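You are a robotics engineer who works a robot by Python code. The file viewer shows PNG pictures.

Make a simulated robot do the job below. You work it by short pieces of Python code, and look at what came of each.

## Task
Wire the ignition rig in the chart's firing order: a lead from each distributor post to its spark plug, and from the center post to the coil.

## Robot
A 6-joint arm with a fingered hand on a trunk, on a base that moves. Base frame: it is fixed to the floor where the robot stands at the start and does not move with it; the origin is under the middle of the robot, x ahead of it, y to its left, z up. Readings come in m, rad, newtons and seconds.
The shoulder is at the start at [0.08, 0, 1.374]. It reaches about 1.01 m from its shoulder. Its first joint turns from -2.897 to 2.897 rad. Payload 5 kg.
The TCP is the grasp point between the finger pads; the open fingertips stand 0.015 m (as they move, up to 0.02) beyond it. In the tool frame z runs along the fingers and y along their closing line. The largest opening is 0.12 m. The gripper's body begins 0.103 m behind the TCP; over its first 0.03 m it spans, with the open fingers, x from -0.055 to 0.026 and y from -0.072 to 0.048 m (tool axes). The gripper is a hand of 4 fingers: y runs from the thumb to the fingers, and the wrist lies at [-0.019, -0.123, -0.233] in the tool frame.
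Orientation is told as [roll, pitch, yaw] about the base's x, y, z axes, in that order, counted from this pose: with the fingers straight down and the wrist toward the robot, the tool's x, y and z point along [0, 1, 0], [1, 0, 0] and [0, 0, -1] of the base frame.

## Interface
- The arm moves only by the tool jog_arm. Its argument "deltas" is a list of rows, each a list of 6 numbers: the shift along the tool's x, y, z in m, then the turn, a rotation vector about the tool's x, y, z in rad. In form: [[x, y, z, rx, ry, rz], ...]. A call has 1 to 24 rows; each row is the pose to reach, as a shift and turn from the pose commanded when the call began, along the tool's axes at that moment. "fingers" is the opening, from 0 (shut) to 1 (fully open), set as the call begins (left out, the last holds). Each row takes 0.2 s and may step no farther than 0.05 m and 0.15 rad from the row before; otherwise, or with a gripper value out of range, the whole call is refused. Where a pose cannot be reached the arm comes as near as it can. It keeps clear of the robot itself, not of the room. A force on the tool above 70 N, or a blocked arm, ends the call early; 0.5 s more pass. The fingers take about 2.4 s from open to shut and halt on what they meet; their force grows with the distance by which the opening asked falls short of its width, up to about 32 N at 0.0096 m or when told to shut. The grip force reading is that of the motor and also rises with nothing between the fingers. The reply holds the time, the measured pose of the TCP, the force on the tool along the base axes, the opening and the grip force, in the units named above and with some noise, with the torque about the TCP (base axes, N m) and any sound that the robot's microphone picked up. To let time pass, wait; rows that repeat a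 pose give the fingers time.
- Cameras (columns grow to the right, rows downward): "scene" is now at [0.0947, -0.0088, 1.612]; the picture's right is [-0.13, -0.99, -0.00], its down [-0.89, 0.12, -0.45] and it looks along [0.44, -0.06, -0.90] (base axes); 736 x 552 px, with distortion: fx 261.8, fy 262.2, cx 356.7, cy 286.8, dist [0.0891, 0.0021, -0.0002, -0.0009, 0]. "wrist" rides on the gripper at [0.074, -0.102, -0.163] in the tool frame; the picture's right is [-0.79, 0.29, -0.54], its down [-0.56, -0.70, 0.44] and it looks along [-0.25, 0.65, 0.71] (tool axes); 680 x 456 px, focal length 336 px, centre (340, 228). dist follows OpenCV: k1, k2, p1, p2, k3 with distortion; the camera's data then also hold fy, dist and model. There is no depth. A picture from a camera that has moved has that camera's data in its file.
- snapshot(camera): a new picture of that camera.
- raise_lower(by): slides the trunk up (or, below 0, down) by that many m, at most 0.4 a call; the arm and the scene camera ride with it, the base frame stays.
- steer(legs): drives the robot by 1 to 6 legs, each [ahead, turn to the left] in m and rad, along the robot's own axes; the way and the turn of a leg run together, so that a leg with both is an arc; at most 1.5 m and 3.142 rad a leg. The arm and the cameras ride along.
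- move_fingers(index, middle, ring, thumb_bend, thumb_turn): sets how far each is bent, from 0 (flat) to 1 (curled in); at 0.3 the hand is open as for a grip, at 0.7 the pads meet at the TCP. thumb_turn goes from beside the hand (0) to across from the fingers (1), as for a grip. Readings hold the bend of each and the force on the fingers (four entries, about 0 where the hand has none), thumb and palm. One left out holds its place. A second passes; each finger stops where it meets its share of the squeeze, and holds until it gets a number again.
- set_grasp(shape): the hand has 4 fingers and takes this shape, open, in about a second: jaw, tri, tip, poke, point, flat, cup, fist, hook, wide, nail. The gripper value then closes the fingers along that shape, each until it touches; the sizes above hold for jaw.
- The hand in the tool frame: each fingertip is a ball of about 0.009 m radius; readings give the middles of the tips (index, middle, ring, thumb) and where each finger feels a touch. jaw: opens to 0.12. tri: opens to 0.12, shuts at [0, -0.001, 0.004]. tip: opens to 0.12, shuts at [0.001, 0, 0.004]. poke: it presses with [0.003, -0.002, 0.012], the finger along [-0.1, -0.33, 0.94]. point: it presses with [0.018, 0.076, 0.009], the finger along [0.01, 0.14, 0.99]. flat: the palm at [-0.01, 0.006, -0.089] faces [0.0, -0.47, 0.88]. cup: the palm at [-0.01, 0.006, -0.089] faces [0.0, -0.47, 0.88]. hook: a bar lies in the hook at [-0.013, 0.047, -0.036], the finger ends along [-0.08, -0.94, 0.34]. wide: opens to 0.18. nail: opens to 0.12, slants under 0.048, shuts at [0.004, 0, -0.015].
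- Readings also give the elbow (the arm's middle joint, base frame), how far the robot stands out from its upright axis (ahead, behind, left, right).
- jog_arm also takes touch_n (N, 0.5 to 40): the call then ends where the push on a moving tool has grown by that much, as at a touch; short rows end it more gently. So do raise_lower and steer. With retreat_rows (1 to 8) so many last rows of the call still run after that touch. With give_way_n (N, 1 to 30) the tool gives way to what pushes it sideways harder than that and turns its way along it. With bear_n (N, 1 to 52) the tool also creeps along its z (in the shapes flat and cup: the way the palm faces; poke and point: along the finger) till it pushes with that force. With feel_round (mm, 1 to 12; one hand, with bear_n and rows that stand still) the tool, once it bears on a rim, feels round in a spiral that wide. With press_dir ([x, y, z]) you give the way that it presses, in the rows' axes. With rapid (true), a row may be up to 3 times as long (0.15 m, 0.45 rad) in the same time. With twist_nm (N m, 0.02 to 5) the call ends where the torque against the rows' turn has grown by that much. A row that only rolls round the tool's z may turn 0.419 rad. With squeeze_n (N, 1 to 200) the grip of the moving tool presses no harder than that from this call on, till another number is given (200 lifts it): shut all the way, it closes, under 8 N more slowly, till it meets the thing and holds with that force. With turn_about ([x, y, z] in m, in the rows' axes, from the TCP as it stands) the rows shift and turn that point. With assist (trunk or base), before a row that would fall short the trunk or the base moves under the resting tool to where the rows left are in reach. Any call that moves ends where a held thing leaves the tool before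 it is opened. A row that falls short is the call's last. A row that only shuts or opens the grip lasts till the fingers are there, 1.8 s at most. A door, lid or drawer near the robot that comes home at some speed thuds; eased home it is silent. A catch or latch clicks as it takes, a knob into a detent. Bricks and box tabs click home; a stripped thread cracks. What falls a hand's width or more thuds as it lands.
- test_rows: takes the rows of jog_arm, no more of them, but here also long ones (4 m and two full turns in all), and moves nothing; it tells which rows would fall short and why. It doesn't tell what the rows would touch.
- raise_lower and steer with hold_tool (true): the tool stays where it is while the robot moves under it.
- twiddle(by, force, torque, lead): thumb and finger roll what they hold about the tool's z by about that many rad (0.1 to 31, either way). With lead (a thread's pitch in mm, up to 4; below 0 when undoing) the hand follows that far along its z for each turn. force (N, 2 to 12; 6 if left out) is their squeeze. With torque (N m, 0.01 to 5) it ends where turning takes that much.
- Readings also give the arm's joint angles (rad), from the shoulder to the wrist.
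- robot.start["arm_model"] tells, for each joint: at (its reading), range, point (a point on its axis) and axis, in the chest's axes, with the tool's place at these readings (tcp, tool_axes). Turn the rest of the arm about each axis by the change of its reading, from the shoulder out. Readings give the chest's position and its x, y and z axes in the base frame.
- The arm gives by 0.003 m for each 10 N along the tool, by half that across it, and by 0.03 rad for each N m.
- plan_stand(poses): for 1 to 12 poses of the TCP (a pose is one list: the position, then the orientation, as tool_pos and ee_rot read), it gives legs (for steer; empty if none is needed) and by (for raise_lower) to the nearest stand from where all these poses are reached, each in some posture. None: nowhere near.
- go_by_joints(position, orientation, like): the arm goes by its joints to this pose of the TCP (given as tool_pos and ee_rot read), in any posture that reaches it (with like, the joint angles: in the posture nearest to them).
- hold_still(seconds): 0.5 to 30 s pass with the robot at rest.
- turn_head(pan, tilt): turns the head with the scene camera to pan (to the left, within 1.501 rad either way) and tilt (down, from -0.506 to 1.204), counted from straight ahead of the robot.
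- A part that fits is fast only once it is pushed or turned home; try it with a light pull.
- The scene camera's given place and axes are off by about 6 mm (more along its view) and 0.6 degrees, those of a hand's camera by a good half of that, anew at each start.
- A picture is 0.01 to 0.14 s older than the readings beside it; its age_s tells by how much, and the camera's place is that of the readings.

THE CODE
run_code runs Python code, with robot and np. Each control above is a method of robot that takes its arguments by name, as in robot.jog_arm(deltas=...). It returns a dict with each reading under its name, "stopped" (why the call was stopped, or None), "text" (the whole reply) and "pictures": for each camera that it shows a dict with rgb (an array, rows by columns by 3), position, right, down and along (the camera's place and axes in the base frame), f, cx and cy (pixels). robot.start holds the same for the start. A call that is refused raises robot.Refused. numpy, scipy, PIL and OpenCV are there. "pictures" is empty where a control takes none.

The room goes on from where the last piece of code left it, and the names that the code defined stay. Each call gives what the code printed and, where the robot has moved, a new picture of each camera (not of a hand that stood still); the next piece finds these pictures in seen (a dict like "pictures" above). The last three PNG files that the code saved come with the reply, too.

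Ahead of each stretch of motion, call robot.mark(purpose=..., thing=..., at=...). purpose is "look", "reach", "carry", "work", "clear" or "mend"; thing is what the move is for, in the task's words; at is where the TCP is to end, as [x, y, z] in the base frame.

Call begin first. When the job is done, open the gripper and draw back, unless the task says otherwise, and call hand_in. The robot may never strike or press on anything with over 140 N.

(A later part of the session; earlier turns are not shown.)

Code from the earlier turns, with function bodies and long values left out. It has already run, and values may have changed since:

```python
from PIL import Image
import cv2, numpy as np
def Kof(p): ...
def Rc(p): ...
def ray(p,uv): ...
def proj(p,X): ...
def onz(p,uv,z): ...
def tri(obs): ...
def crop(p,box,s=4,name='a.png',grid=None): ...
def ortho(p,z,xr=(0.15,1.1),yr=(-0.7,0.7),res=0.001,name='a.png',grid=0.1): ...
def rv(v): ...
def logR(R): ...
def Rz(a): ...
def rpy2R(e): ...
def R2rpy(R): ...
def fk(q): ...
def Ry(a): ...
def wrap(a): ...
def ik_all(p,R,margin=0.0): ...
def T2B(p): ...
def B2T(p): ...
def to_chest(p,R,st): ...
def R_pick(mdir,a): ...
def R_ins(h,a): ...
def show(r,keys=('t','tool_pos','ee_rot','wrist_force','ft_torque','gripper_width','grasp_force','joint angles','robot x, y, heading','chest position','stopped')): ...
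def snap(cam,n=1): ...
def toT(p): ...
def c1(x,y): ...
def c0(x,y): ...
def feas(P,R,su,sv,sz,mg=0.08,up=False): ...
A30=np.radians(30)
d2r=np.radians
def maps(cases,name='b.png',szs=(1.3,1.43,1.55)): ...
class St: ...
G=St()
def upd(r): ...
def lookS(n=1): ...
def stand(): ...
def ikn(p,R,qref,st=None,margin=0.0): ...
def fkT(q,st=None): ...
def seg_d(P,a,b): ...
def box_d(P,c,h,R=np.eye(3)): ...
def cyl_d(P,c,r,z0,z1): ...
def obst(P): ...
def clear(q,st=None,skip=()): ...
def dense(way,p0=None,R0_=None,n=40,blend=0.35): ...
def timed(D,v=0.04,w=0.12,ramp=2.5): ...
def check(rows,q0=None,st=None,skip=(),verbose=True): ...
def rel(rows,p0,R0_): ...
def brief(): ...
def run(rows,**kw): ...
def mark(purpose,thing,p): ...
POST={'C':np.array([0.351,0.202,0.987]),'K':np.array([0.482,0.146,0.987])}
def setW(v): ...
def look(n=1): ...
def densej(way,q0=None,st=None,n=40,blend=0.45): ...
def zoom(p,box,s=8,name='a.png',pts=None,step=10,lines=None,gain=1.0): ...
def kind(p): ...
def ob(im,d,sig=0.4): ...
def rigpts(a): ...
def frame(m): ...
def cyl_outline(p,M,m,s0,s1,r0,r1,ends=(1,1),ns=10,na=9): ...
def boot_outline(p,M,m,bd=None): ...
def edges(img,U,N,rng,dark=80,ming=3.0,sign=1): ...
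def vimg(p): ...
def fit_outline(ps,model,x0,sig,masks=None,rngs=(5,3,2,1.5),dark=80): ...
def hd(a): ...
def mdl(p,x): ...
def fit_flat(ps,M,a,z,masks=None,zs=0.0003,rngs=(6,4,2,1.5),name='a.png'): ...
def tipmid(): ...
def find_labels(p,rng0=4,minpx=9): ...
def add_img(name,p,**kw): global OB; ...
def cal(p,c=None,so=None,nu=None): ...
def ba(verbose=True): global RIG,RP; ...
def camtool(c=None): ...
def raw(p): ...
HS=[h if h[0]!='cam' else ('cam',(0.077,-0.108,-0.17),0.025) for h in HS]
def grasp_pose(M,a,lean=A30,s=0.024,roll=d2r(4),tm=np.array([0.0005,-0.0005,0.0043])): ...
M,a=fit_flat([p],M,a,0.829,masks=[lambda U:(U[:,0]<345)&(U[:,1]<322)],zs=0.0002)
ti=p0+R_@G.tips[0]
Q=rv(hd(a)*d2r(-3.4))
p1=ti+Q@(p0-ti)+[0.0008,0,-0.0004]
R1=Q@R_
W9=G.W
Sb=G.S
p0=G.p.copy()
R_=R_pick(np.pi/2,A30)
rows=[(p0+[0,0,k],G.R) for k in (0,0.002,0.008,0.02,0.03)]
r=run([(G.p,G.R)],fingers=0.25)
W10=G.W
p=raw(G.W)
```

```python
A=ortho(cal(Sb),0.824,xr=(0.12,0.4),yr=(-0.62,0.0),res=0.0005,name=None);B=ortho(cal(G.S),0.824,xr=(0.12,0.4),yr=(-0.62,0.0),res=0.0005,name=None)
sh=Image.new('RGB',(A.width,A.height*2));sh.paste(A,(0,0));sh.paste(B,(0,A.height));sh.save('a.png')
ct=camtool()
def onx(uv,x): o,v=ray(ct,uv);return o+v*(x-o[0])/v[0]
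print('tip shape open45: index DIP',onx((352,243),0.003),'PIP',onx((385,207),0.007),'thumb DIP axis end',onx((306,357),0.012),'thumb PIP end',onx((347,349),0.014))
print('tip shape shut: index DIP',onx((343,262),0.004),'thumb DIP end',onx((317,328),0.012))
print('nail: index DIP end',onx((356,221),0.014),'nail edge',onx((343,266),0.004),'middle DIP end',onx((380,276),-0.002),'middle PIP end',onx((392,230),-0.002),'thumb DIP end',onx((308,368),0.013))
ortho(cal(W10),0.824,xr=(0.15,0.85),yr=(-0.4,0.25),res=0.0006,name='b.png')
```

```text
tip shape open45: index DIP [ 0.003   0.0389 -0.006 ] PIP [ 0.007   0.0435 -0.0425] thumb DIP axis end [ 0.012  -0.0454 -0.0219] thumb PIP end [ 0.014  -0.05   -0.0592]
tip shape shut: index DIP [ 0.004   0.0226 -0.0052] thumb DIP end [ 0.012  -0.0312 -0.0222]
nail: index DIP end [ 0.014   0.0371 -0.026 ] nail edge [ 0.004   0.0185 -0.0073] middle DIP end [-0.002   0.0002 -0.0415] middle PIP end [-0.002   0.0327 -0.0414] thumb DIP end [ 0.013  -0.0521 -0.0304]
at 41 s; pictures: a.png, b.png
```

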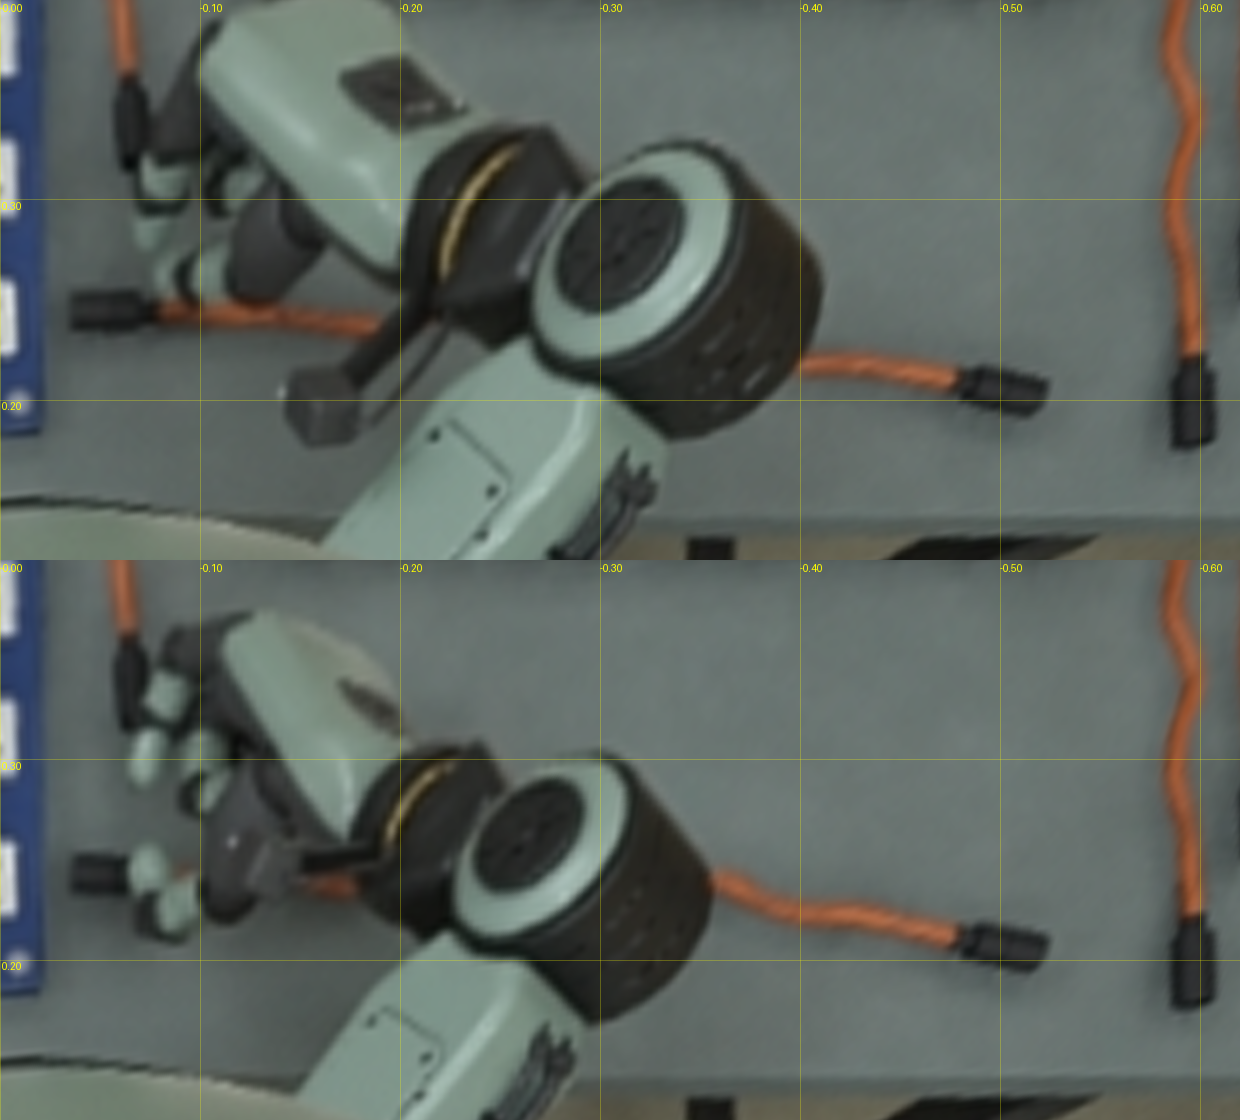

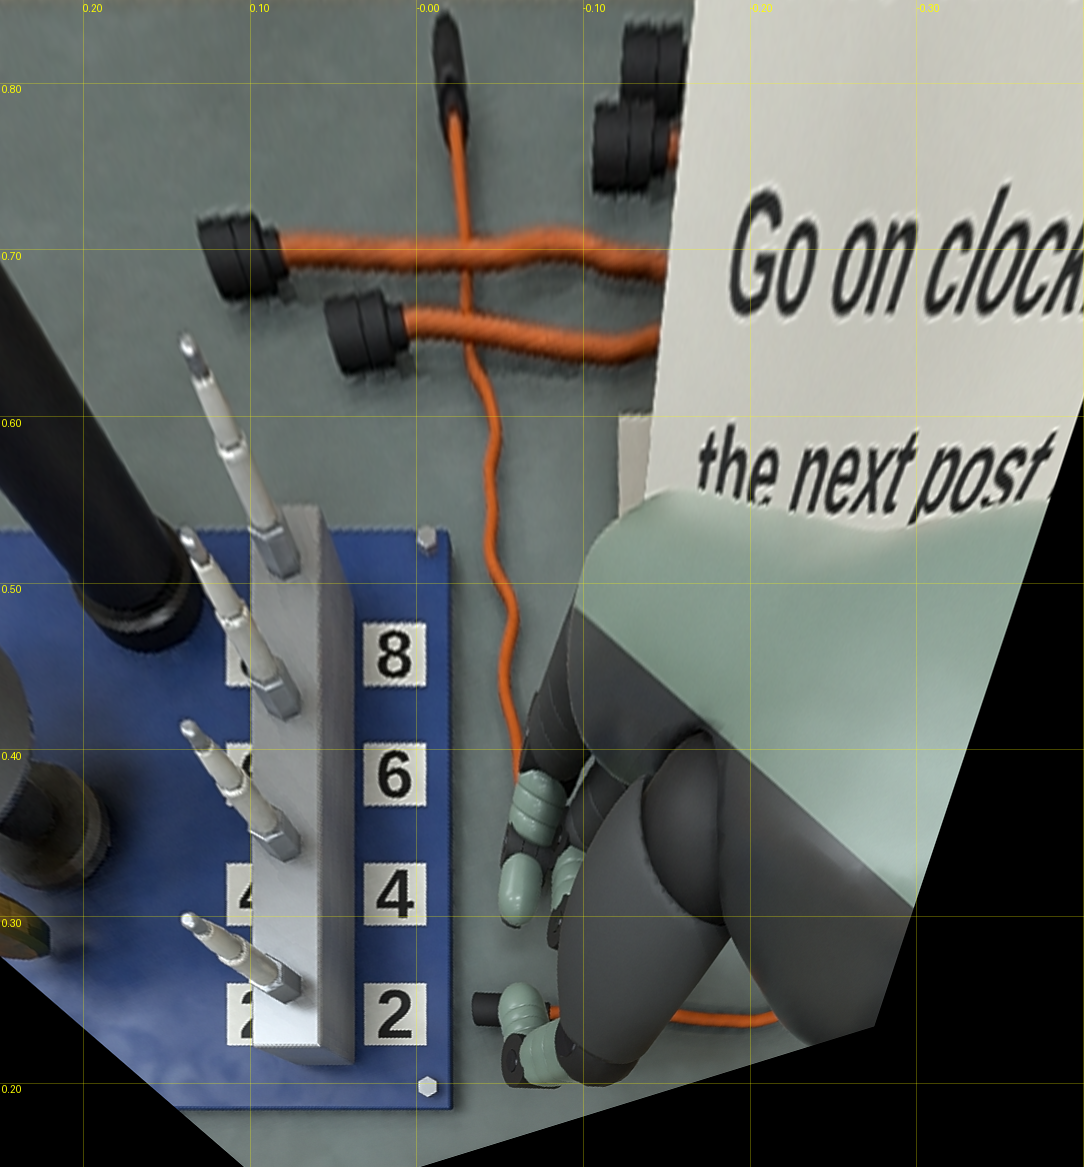

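```python
ZT=0.8195;ZB=ZT+0.0088
HS=[h for h in HS if h[0]!='curl']+[('curl',(-0.012,0.0,-0.0415),0.012),('curl',(-0.012,0.033,-0.0415),0.012),('curl',(-0.034,0.0,-0.049),0.012),('curl',(-0.034,0.031,-0.047),0.012)]
p=raw(W10);M,a=fit_flat([p],M,np.pi/2,ZB,masks=[lambda U:(U[:,0]<306)|((U[:,0]<316)&(U[:,1]<312))],zs=0.0002)
a=np.pi/2
TM=np.array([0.003,0,-0.0163])
pg,Rg=grasp_pose(M,a,lean=d2r(25),s=0.023,roll=d2r(-1.5),tm=TM);print(pg,G.p)
mark('mend','first lead, new pinch',pg)
top=pg+[0,0,0.008]
rows=timed(dense([(top+[0,0,0.014],Rg),(top,Rg)]),v=0.005,w=0.04,ramp=1)+[(top-[0,0,0.0012*k],Rg) for k in range(1,9)]
r=run(rows,touch_n=3);print(r['finger forces'],G.tips);print(G.p+G.tips@G.R.T)
for t in r.get('touch',[]):
    if t: print('contact',G.p+G.R@t)
```

```text
boot [ 0.2427 -0.0358  1.537   0.8283] deg 88.1 sd [0.0002 0.0001 0.0228 0.0002] (20, 0.21)
[ 0.2431 -0.0547  0.8123] [ 0.2431 -0.0618  0.865 ]
t 45.0 p [ 0.2421 -0.0534  0.8159] F [ 0.5 -0.3  1.4] w 0.0297 grip 0.1 stop stopped in row 18: the force on the tool changed by as much as was asked; the commanded pose now lies on the row's line, as far along as the tool got {'touch': [None, None, None, [-0.0031, -0.027, -0.0065]]}
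[0.0, 0.1, 0.0, 0.0, 1.0, 0.0] [[ 0.0036  0.0241 -0.0152]
 [-0.0121 -0.0038 -0.0551]
 [-0.0329 -0.0081 -0.0653]
 [ 0.0031 -0.0251 -0.0167]]
[[ 0.2658 -0.0566  0.8318]
 [ 0.237  -0.0875  0.8607]
 [ 0.2326 -0.1107  0.8611]
 [ 0.2165 -0.0575  0.8317]]
contact [ 0.215  -0.0588  0.8198]
at 45 s; pictures: scene, wrist, a.png
```

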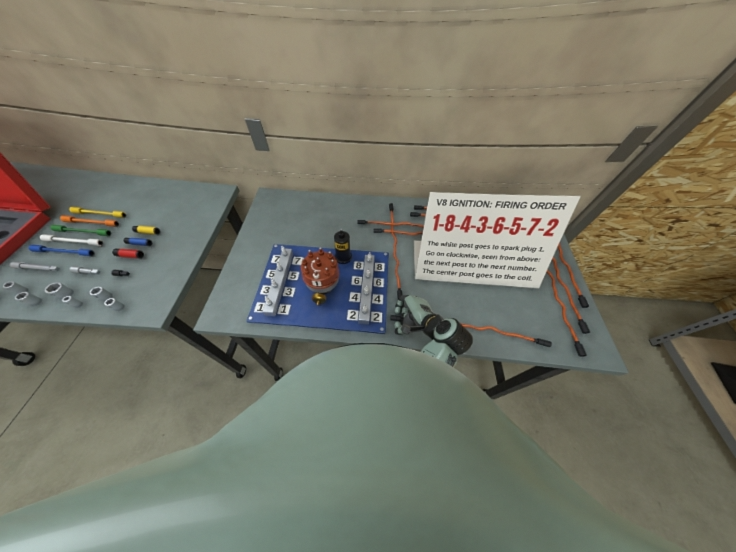

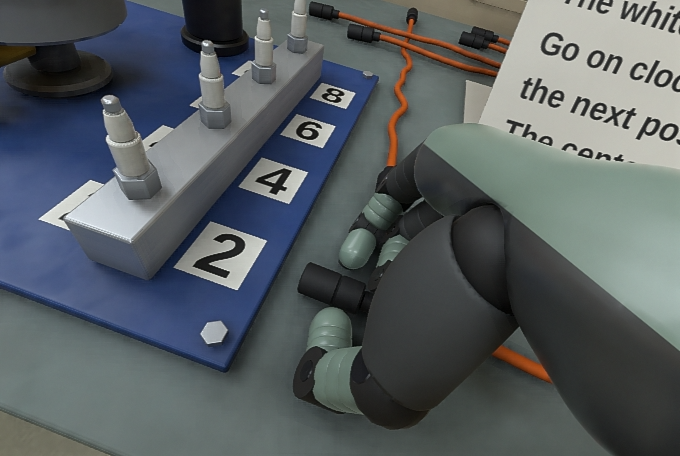

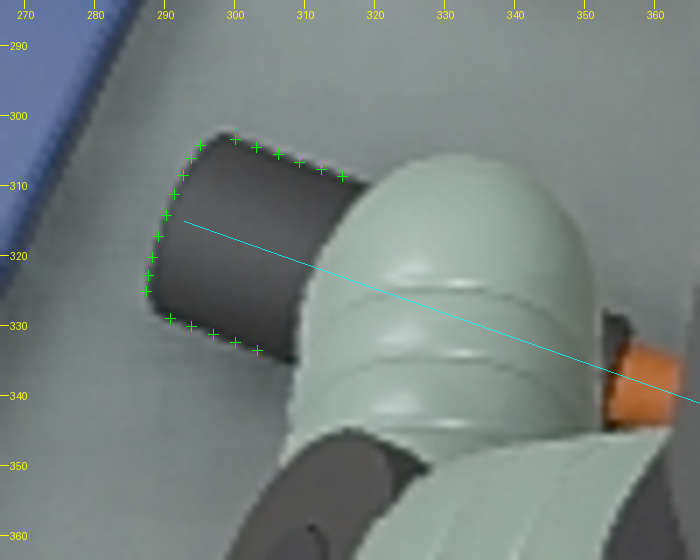

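```python
def state(show=True,box=(270,210,420,380),s=5,name='a.png'):
    r=G.r;print('tips',G.tips[[0,3]].ravel(),'ff',r['finger forces'],'mean',r.get('mean force'),'tq',r['ft_torque'])
    look(1);p=raw(G.W)
    if show: zoom(p,box,s,name,pts=np.r_[proj(p,G.p+G.tips[[0,3]]@G.R.T)],gain=1.5)
p0=G.p.copy();R_=G.R.copy();ti=p0+R_@G.tips[3];Q=rv(hd(a)*d2r(2))
p1=ti+Q@(p0-ti)+[0.0005,0,-0.0003];R1=Q@R_
rows=[(p1,R1)]*6
r=run(rows,fingers=0.0,squeeze_n=6);print(G.p+G.tips@G.R.T);state()
```

```text
t 46.8 p [ 0.2431 -0.0539  0.8139] F [-0.3 -0.5  0.6] w 0.0121 grip 3.3 stop None {'touch': [[0.0041, 0.0083, -0.0143], None, None, [0.0016, -0.0104, -0.0155]]}
[[ 0.256  -0.0561  0.8293]
 [ 0.2394 -0.0908  0.8647]
 [ 0.2353 -0.114   0.8644]
 [ 0.2235 -0.058   0.8304]]
tips [ 0.0046  0.0129 -0.0149  0.0031 -0.0196 -0.0167] ff [3.3, 0.0, 0.0, 0.0, 3.3, 0.0] mean [-0.31, -0.06, 1.32] tq [-0.06, 0.02, 0.02]
at 47 s; pictures: scene, wrist, a.png
```

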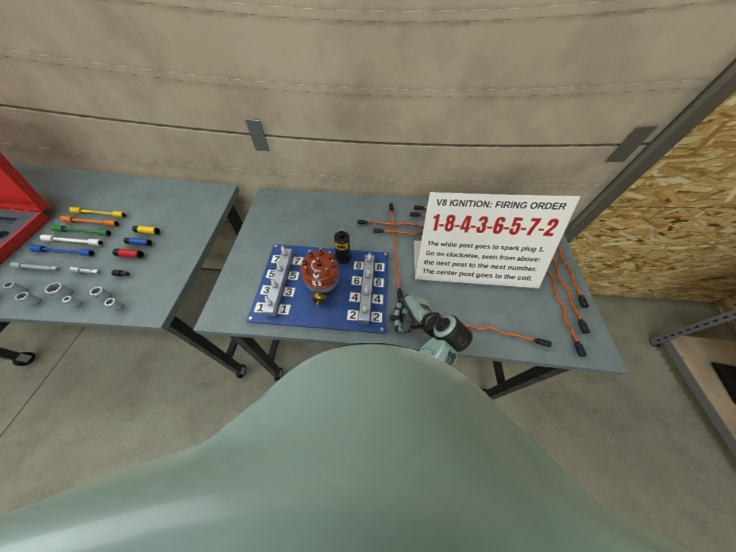

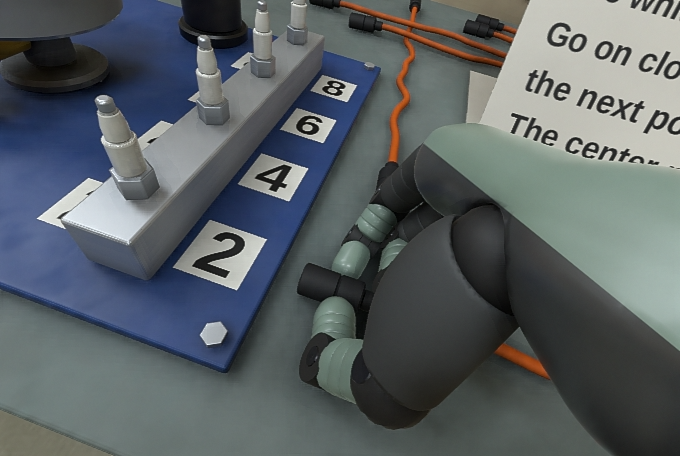

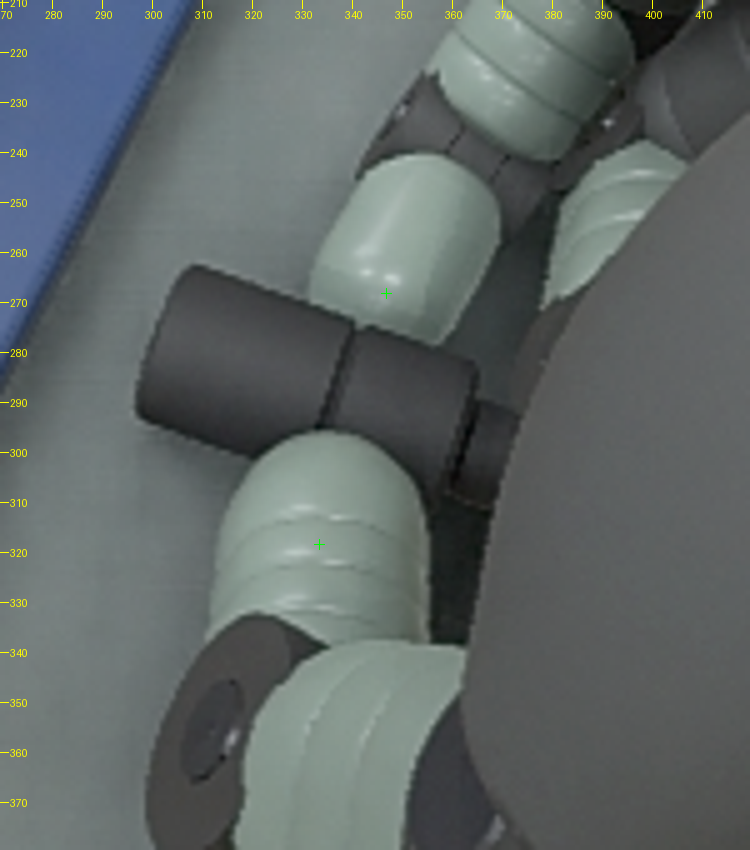

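```python
mark('carry','first lead to spark plug 6',POST['P6'])
def inhand(p=None,x0=None,mask=None,name='a.png',tips=None,rngs=(7,4,2,1.5),box=None):
    "boot pose in the tool frame: mouth and direction"
    p=p or G.W;tips=p['tips'];ct=camtool();ct['rgb']=p['rgb']
    ti,th=tips[0],tips[3];e=(ti-th)/np.linalg.norm(ti-th);mid=(ti+th)/2+e*MIDOFF
    def pose(x):
        m=np.array([np.cos(x[0])*np.cos(x[1]),np.sin(x[1]),np.sin(x[0])*np.cos(x[1])]);n=np.cross(m,e);n/=np.linalg.norm(n)
        return mid+e*x[4]+n*x[3]+m*x[2],m
    x0=G.ih if x0 is None else x0
    f=lambda q,x:boot_outline(q,*pose(x))
    tu=proj(ct,th)[0]
    def mk(U):
        k=(np.linalg.norm(U-tu,axis=1)>25)&(U[:,0]<tu[0]+28)&~((U[:,1]>tu[1])&(U[:,0]>tu[0]-24))
        return k&mask(U) if mask else k
    x,sd,dat,q=fit_outline([ct],f,x0,[0.3,0.15,0.006,0.004,0.0007],[mk],rngs)
    M,m=pose(x);G.ih=x;G.bM=M;G.bm=m
    print('in hand: lean %.1f yaw %.1f s %.4f off %.4f y %.4f'%(np.degrees(x[0]),np.degrees(x[1]),x[2],x[3],x[4]),'sd',np.r_[np.degrees(sd[:2]).round(1),(sd[2:]*1000).round(1)],q,'M',M)
    if name:
        U=f(ct,x)[0];zoom(ct,box or (250,220,400,350),6,name,pts=U[dat[0][2]],lines=[proj(ct,np.array([M+m*0.03,M-m*0.06]))],gain=1.5)
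    return M,m
MIDOFF=0.001
G.ih=np.array([d2r(25),0,0.023,0,0]);inhand(name='b.png')
p0=G.p.copy();R_=G.R.copy()
r=run([(p0+[0,0,k],R_) for k in (0.004,0.012,0.02,0.028,0.036,0.04)]);state(False);inhand()
```

```text
in hand: lean 25.7 yaw -0.1 s 0.0222 off -0.0010 y -0.0010 sd [2.7 1.8 0.4 1.2 0.8] (27, 0.23) M [ 0.0242 -0.0034 -0.0071]
t 48.3 p [ 0.242  -0.0524  0.8534] F [ 0.3 -0.4 -0.7] w 0.0119 grip 2.9 stop None {'touch': [[0.005, 0.006, -0.0154], None, None, [0.0034, -0.0096, -0.0172]]}
tips [ 0.0056  0.0123 -0.0138  0.0031 -0.0196 -0.0167] ff [2.6, 0.0, 0.0, 0.0, 2.6, 0.0] mean None tq [0.01, 0.01, 0.02]
in hand: lean 21.0 yaw 0.9 s 0.0216 off -0.0017 y -0.0013 sd [2.4 1.5 0.4 0.8 0.6] (27, 0.24) M [ 0.0251 -0.0035 -0.0091]
at 48 s; pictures: scene, wrist, b.png, a.png
```

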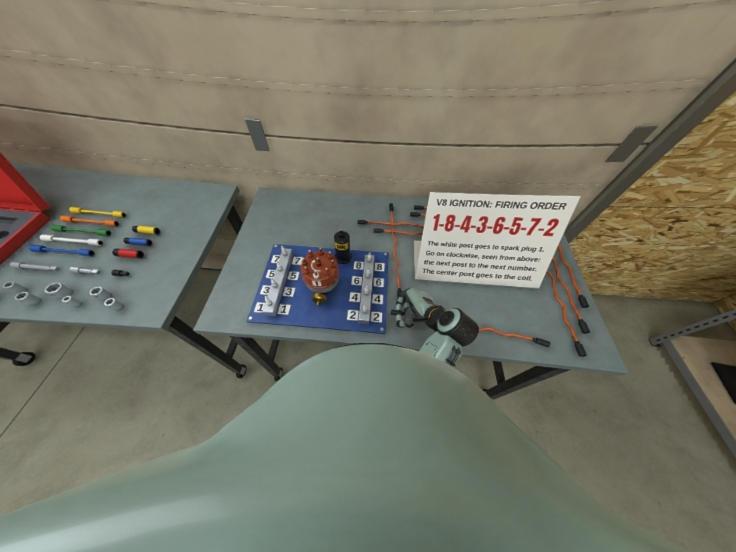

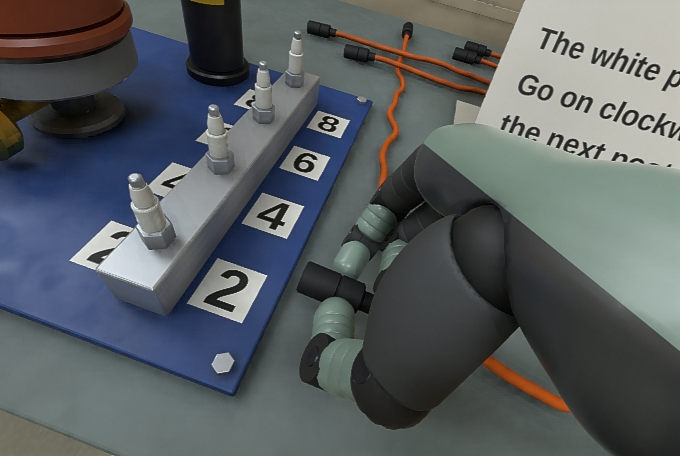

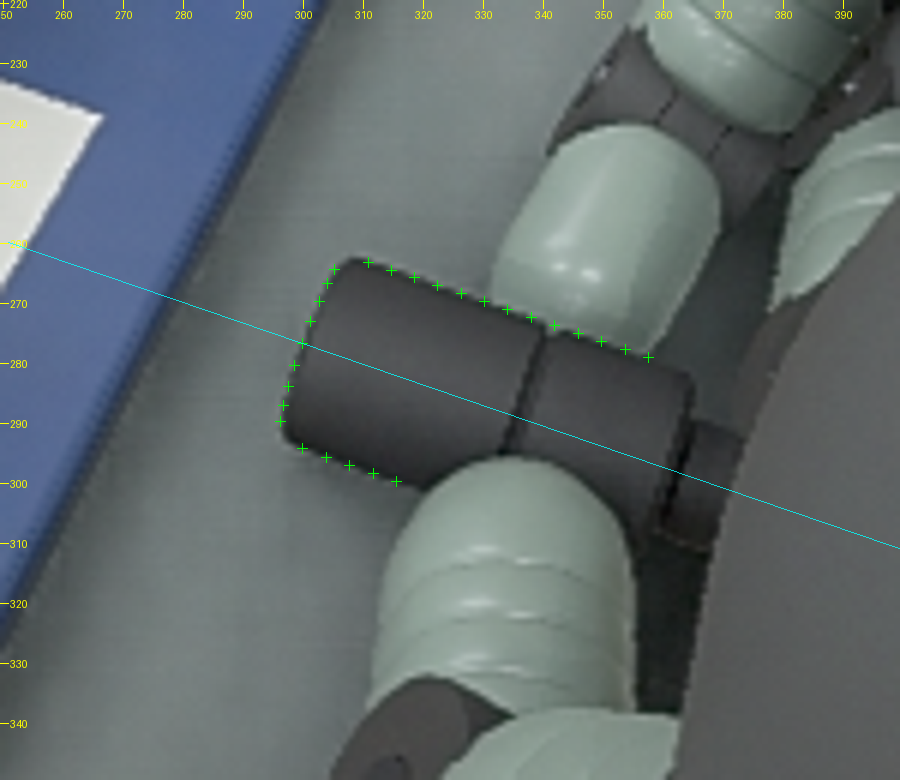

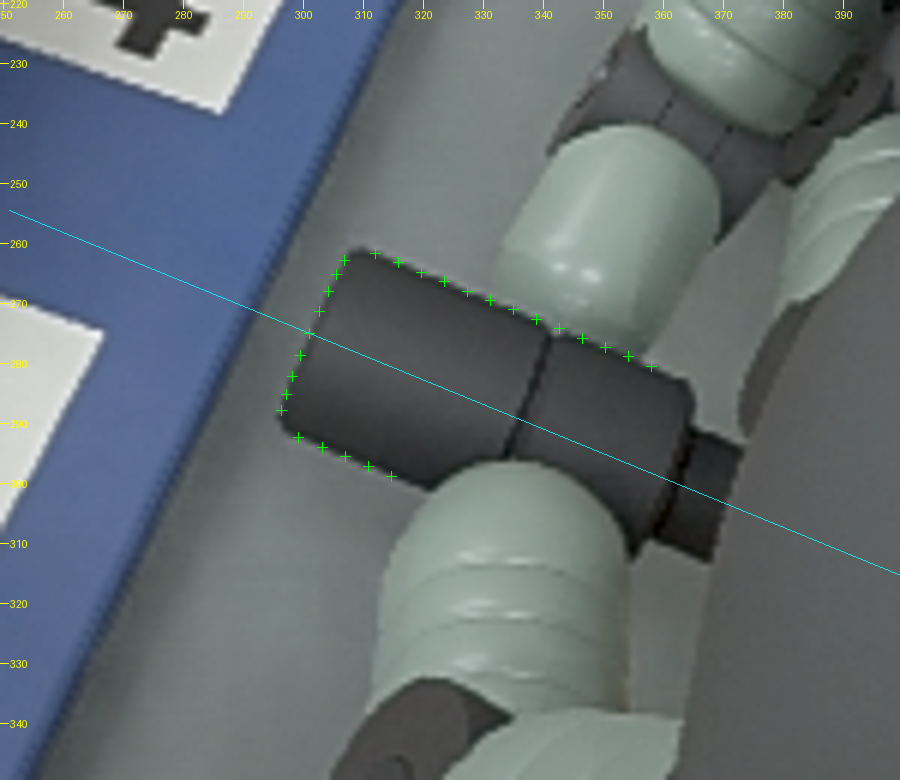

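```python
def R_for(h,m):
    "tool axes that put the held boot's direction m straight down, fingers toward heading h"
    m=m/np.linalg.norm(m);f=np.array([0,0,1.])-m*m[2];f/=np.linalg.norm(f)
    A=np.array([m,f,np.cross(m,f)]).T;dn=np.array([0,0,-1.]);B=np.array([dn,hd(h),np.cross(dn,hd(h))]).T
    return B@A.T
def ins_pose(nm,h,up,M=None,m=None,dxy=(0,0)):
    M=G.bM if M is None else M;m=G.bm if m is None else m
    R=R_for(h,m);return POST[nm]+[dxy[0],dxy[1],up]-R@M,R
pi_,Ri=ins_pose('P6',d2r(10),0.04,dxy=(0,-0.01))
rows=timed(densej([(G.p+[0,0,0.05],G.R),(pi_,Ri)]),w=0.11);c=check(rows)
k=len(rows)//2
r=run(rows[:k],squeeze_n=12);state(False);inhand();lookS(1);zoom(G.S,(330,240,590,380),5,'b.png',step=50)
```

```text
rows 25 clear (0.04, 'idx', 'P4', 14) joint margin 0.34 max step 0.11 end q [ 0.35  0.09  1.89  1.14 -1.37 -2.42]
t 51.1 p [ 0.3029 -0.0168  0.9086] F [-0.3 -0.7 -0.1] w 0.0093 grip 5.7 stop None {'touch': [[0.0059, 0.0064, -0.0152], None, None, [0.0028, -0.0113, -0.0153]]}
tips [ 0.0065  0.0114 -0.015   0.0042 -0.0165 -0.0165] ff [4.1, 0.0, 0.1, 0.0, 4.2, 0.1] mean None tq [0.02, -0.03, -0.02]
in hand: lean -39.1 yaw -15.7 s 0.0298 off -0.0001 y -0.0022 sd [3.6 3.1 1.4 1.1 1.3] (29, 0.8) M [ 0.0274 -0.0118 -0.0339]
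at 54 s; pictures: scene, wrist, a.png, b.png
```

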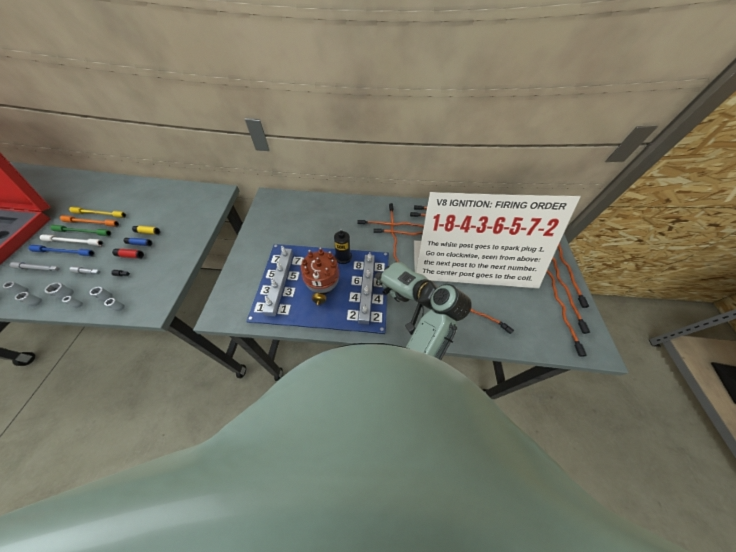

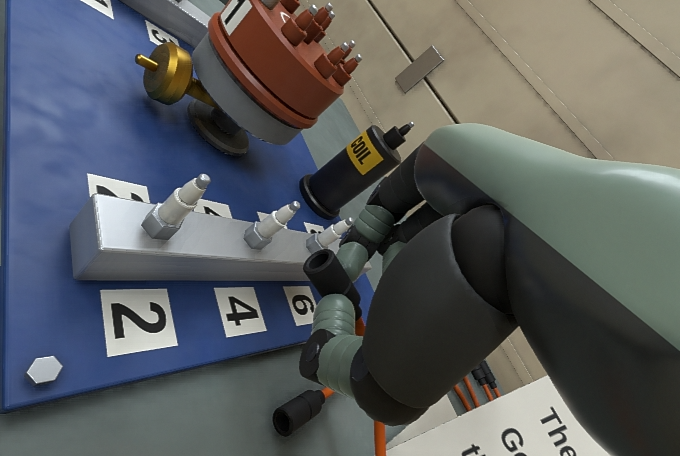

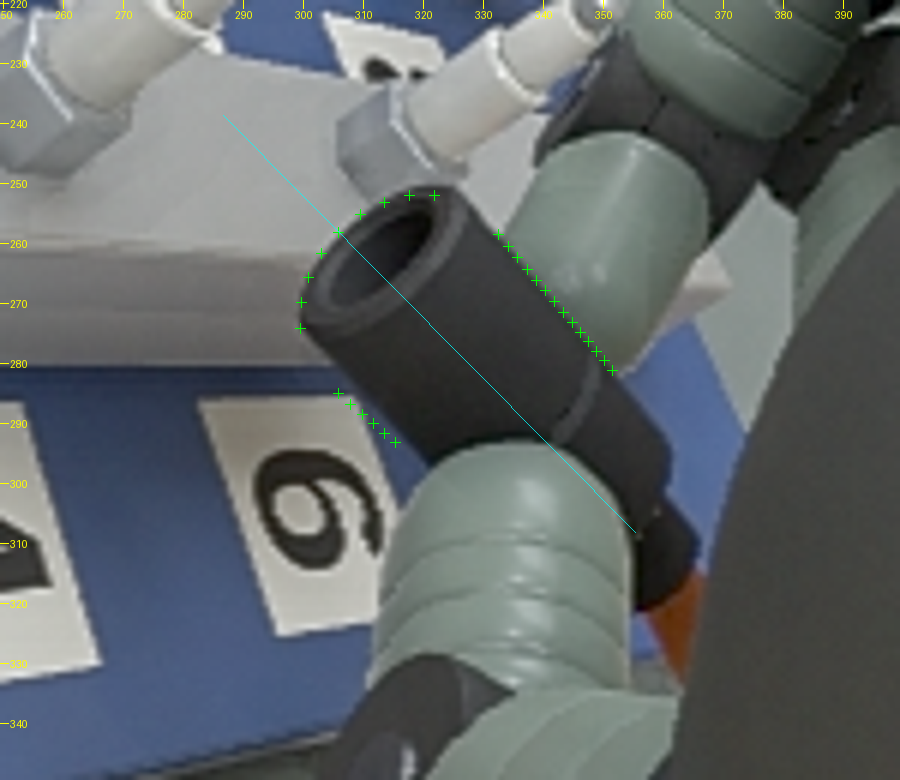

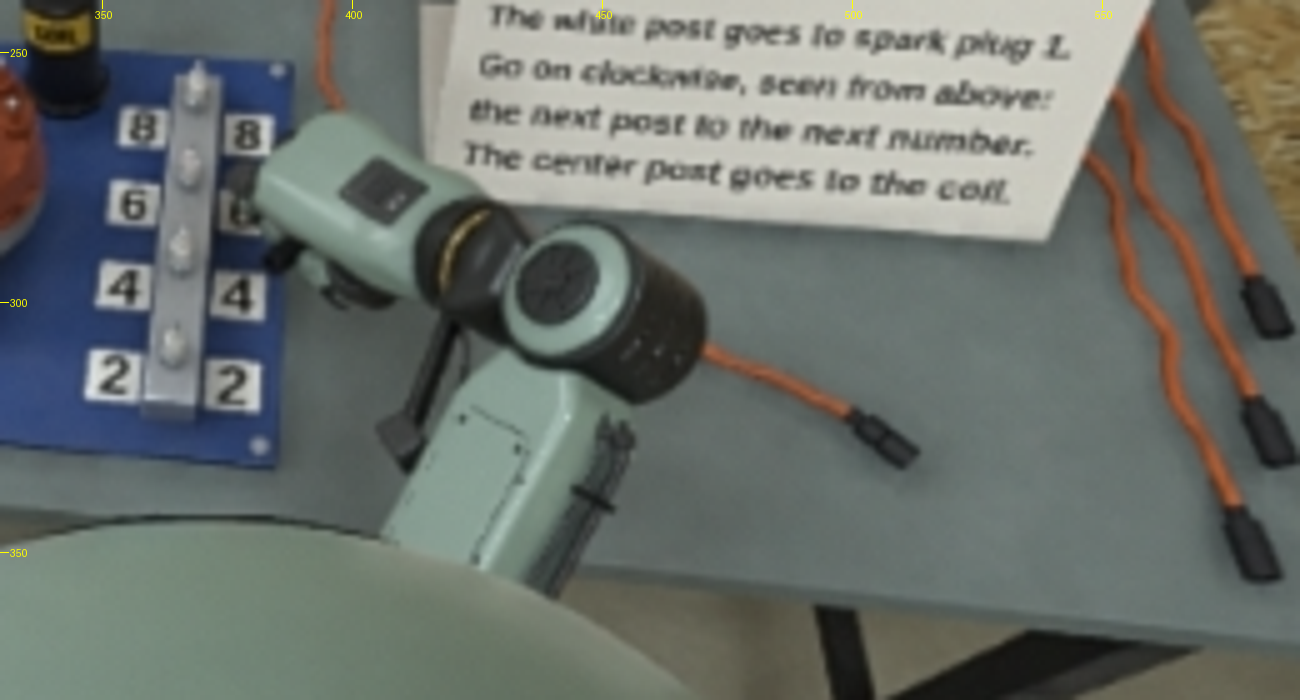

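```python
r=upd(robot.hold_still(seconds=1.0));print(r['text'])
look(1);G.ih=np.array([d2r(-45),d2r(-5),0.024,0,0]);Mi,mi=inhand(name='a.png')
print('boot dir world',G.R@mi,'pinch line',G.R[:,1],'z',G.R[:,2],'pinch',G.p+G.R@(Mi-mi*0.023))
lookS(1);print(onz(cal(G.S),(511,331),ZB),onz(cal(G.S),(500,322),ZB))
```

```text
t: 57.0
tool_pos: [0.299, 0.0494, 0.9088]
ee_rot: [-0.197, -0.312, 1.103]
wrist_force: [0.3, -1.3, -0.9]
mean force: [-0.14, -0.09, -0.09]
ft_torque: [0.01, 0.0, -0.02]
gripper_width: 0.0095
grasp_force: 6.0
shape: nail
bend: [0.74, 1.0, 1.0, 0.48, 1.0]
finger forces: [5.0, 0.0, 0.0, 0.0, 5.6, 0.0]
fingertips: [[0.0062, 0.0113, -0.0154], [-0.0126, -0.003, -0.0679], [-0.0322, -0.0053, -0.0768], [0.0042, -0.0165, -0.0165]]
touch: [[0.0058, 0.0057, -0.0154], -, -, [0.0028, -0.0111, -0.0136]]
joint angles: [0.485, 0.038, 0.0, 2.016, 0.874, -1.552, -1.183]
elbow: [-0.1189, -0.023, 0.9668]
trunk travel left (down, up): [-0.653, 0.187]
robot x, y, heading: [-0.2466, -0.0305, 0.22]
stands out: [0.593, 0.296, 0.338, 0.338]
chest position: [-0.2476, -0.0265, 1.3737]
chest axes: [[0.9761, 0.2172, 0.0], [-0.2172, 0.9761, 0.0001], [0.0001, 0.0, 1.0]]
head pan, tilt: [0.098, 1.0]
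in hand: lean -35.3 yaw 0.1 s 0.0232 off 0.0013 y -0.0007 sd [2.2 2.8 0.6 0.5 0.8] (30, 0.11) M [ 0.0249 -0.0023 -0.0283]
boot dir world [-0.7829  0.4846  0.3901] pinch line [0.6052 0.7336 0.3091] z [ 0.3424  0.1106 -0.933 ] pinch [ 0.2944 -0.0183  0.922 ]
[ 0.2316 -0.4151  0.8283] [ 0.2597 -0.3882  0.8283]
at 57 s; pictures: scene, wrist, a.png
```

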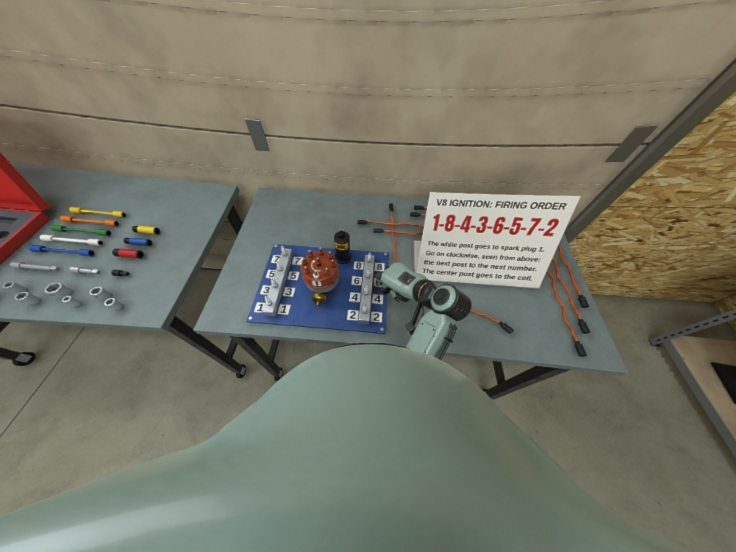

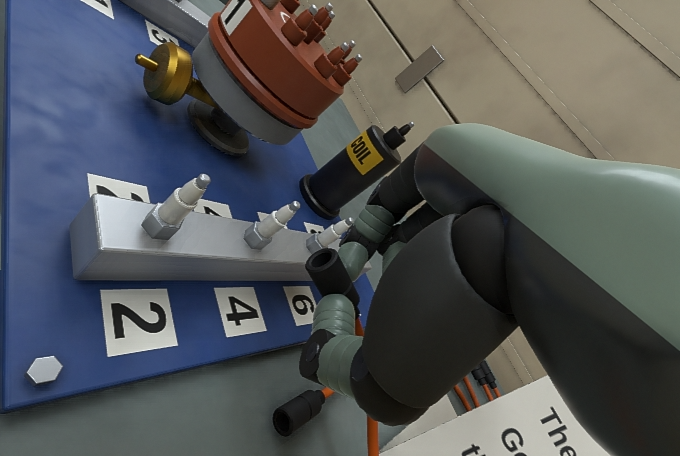

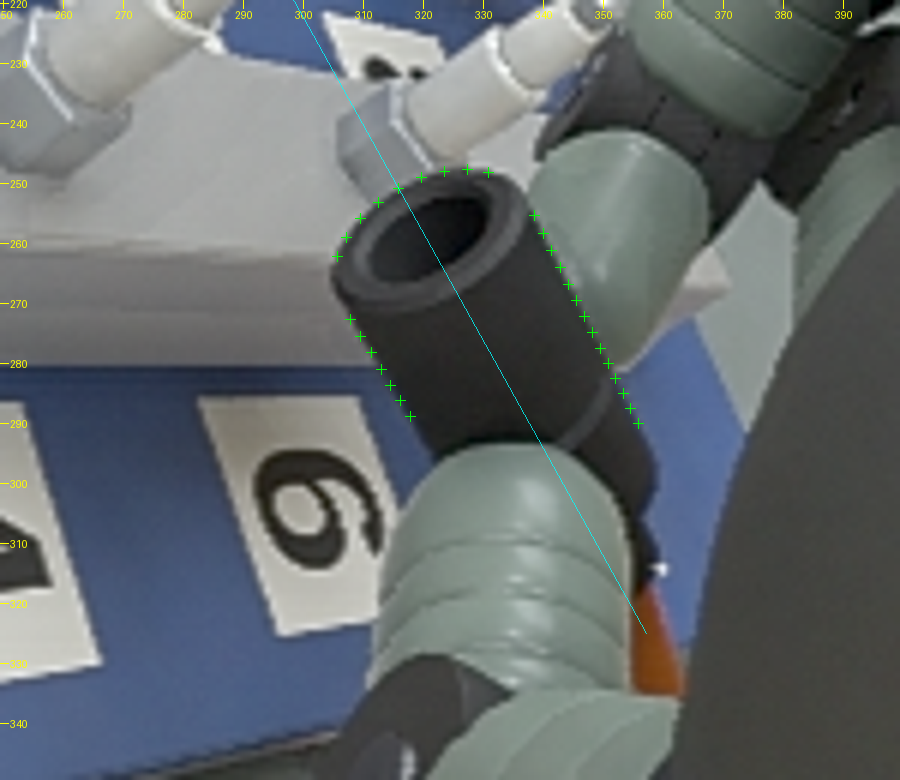

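```python
mark('mend','first lead, set down for a three-finger grip',[0.25,-0.07,0.82])
Rb=R_pick(np.pi/2,d2r(10))
rows=timed(densej([(np.array([0.26,-0.07,0.852]),Rb)]),w=0.13);check(rows)
r=run(rows)
seq=[look(1)]
for i in range(3):
    r=upd(robot.hold_still(seconds=1.0));seq.append(look(1));print(r['t'],r['finger forces'],r['touch'],r['mean force'])
G.ih=np.array([d2r(-15),0,0.023,0,0])
for i,w in enumerate(seq): Mi,mi=inhand(w,name='a.png' if i==3 else None,rngs=(9,6,3,1.5));print((w['tR']@mi))
```

```text
rows 10 clear (0.045, 'idx', 'P4', 1) joint margin 0.47 max step 0.11 end q [ 0.48 -0.05  2.07  0.41 -1.49 -0.34]
t 59.5 p [ 0.2575 -0.0683  0.852 ] F [0.5 0.5 1. ] w 0.0081 grip 5.2 stop None {'touch': [[0.0052, 0.0068, -0.0149], None, None, [0.0043, -0.0111, -0.0158]]}
60.5 [4.9, 0.0, 0.0, 0.0, 4.8, 0.1] [[0.0053, 0.0054, -0.0155], None, None, [0.004, -0.0112, -0.0163]] [0.14, -0.03, -0.22]
61.5 [4.8, 0.0, 0.0, 0.0, 4.7, 0.0] [[0.0054, 0.0058, -0.0151], None, None, [0.0031, -0.0108, -0.0155]] [-0.15, 0.31, 0.13]
62.5 [4.8, 0.0, 0.0, 0.1, 4.8, 0.0] [[0.0049, 0.0064, -0.0151], None, None, [0.003, -0.0109, -0.0159]] [-0.1, 0.3, -0.16]
in hand: lean -25.7 yaw 3.5 s 0.0240 off 0.0003 y -0.0020 sd [0.9 1.  0.5 0.5 0.6] (33, 0.34) M [ 0.0262 -0.002  -0.0253]
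[0.0551 0.8104 0.5833]
in hand: lean -25.4 yaw 3.9 s 0.0242 off 0.0001 y -0.0024 sd [0.8 1.  0.4 0.4 0.5] (33, 0.28) M [ 0.0263 -0.0022 -0.0255]
[0.0605 0.8137 0.5781]
in hand: lean -24.8 yaw 2.6 s 0.0245 off 0.0005 y -0.0026 sd [0.8 0.9 0.4 0.3 0.5] (33, 0.1) M [ 0.0263 -0.0032 -0.0256]
[0.0381 0.8203 0.5706]
in hand: lean -24.9 yaw 2.5 s 0.0246 off 0.0004 y -0.0027 sd [0.8 0.9 0.4 0.3 0.5] (33, 0.1) M [ 0.0263 -0.0033 -0.0257]
[0.0373 0.8192 0.5722]
at 62 s; pictures: scene, wrist, a.png
```

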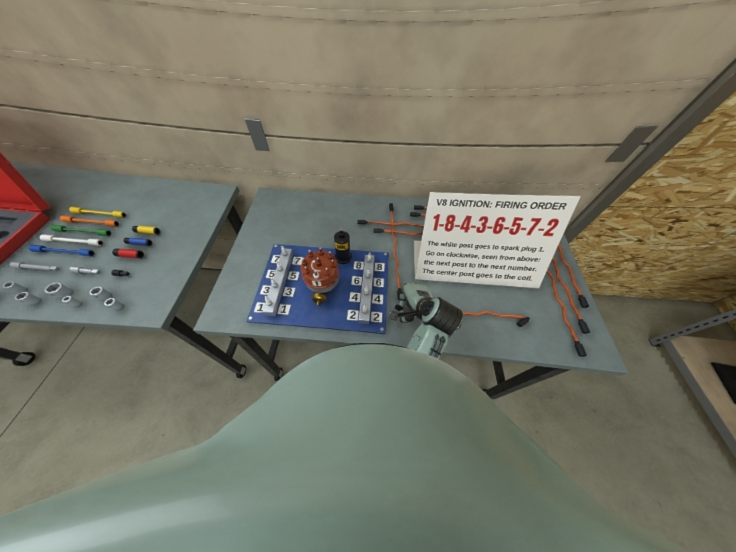

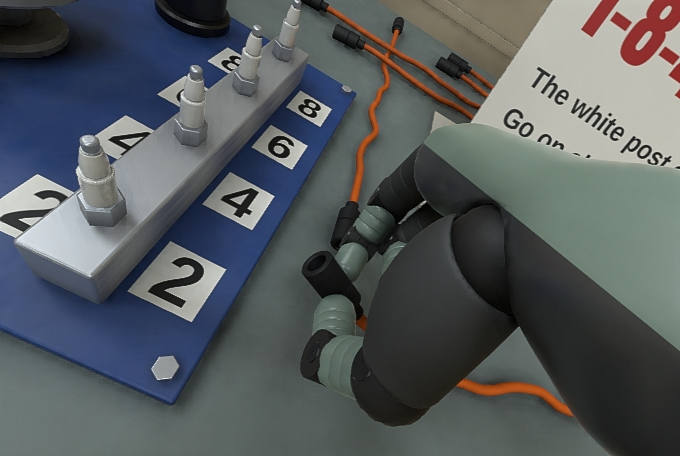

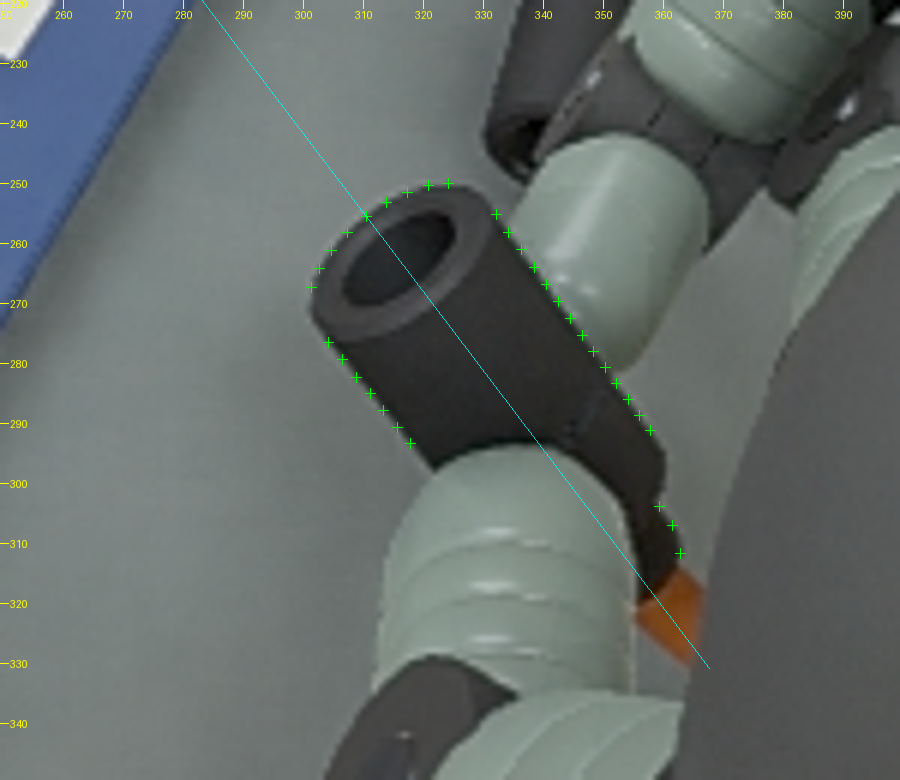

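```python
PC=(G.tips[0]+G.tips[3])/2;print(PC)
Rg=rv(hd(np.pi/2)*d2r(0.5))@R_pick(np.pi/2,d2r(28))
c=np.array([0.258,-0.07,0.8305]);pg=c-Rg@PC
rows=timed(dense([(pg+[0,0,0.008],Rg),(pg,Rg)]),v=0.006,w=0.06,ramp=1.5)
r=run(rows,touch_n=4);print(G.p+G.tips@G.R.T);state(False);G.ih[0]=d2r(20);inhand(name='a.png',rngs=(9,6,3,1.5))
```

```text
[ 0.004  -0.0026 -0.0155]
t 64.6 p [ 0.2587 -0.0642  0.8161] F [0.  1.  2.1] w 0.005 grip 5.5 stop None {'touch': [[0.0061, 0.0058, -0.0152], None, None, [0.0062, -0.0113, -0.0146]]}
[[ 0.2687 -0.0655  0.8321]
 [ 0.2563 -0.1068  0.8705]
 [ 0.2539 -0.1283  0.8693]
 [ 0.2424 -0.0679  0.8323]]
tips [ 0.0064  0.0098 -0.0149  0.004  -0.0165 -0.0159] ff [4.3, 0.1, 0.0, 0.0, 4.9, 0.0] mean None tq [-0.03, -0.02, -0.01]
in hand: lean 17.7 yaw -1.9 s 0.0233 off -0.0028 y -0.0026 sd [2.4 1.5 0.5 0.8 0.5] (29, 0.37) M [ 0.0281 -0.0057 -0.0111]
at 65 s; pictures: scene, wrist, a.png
```

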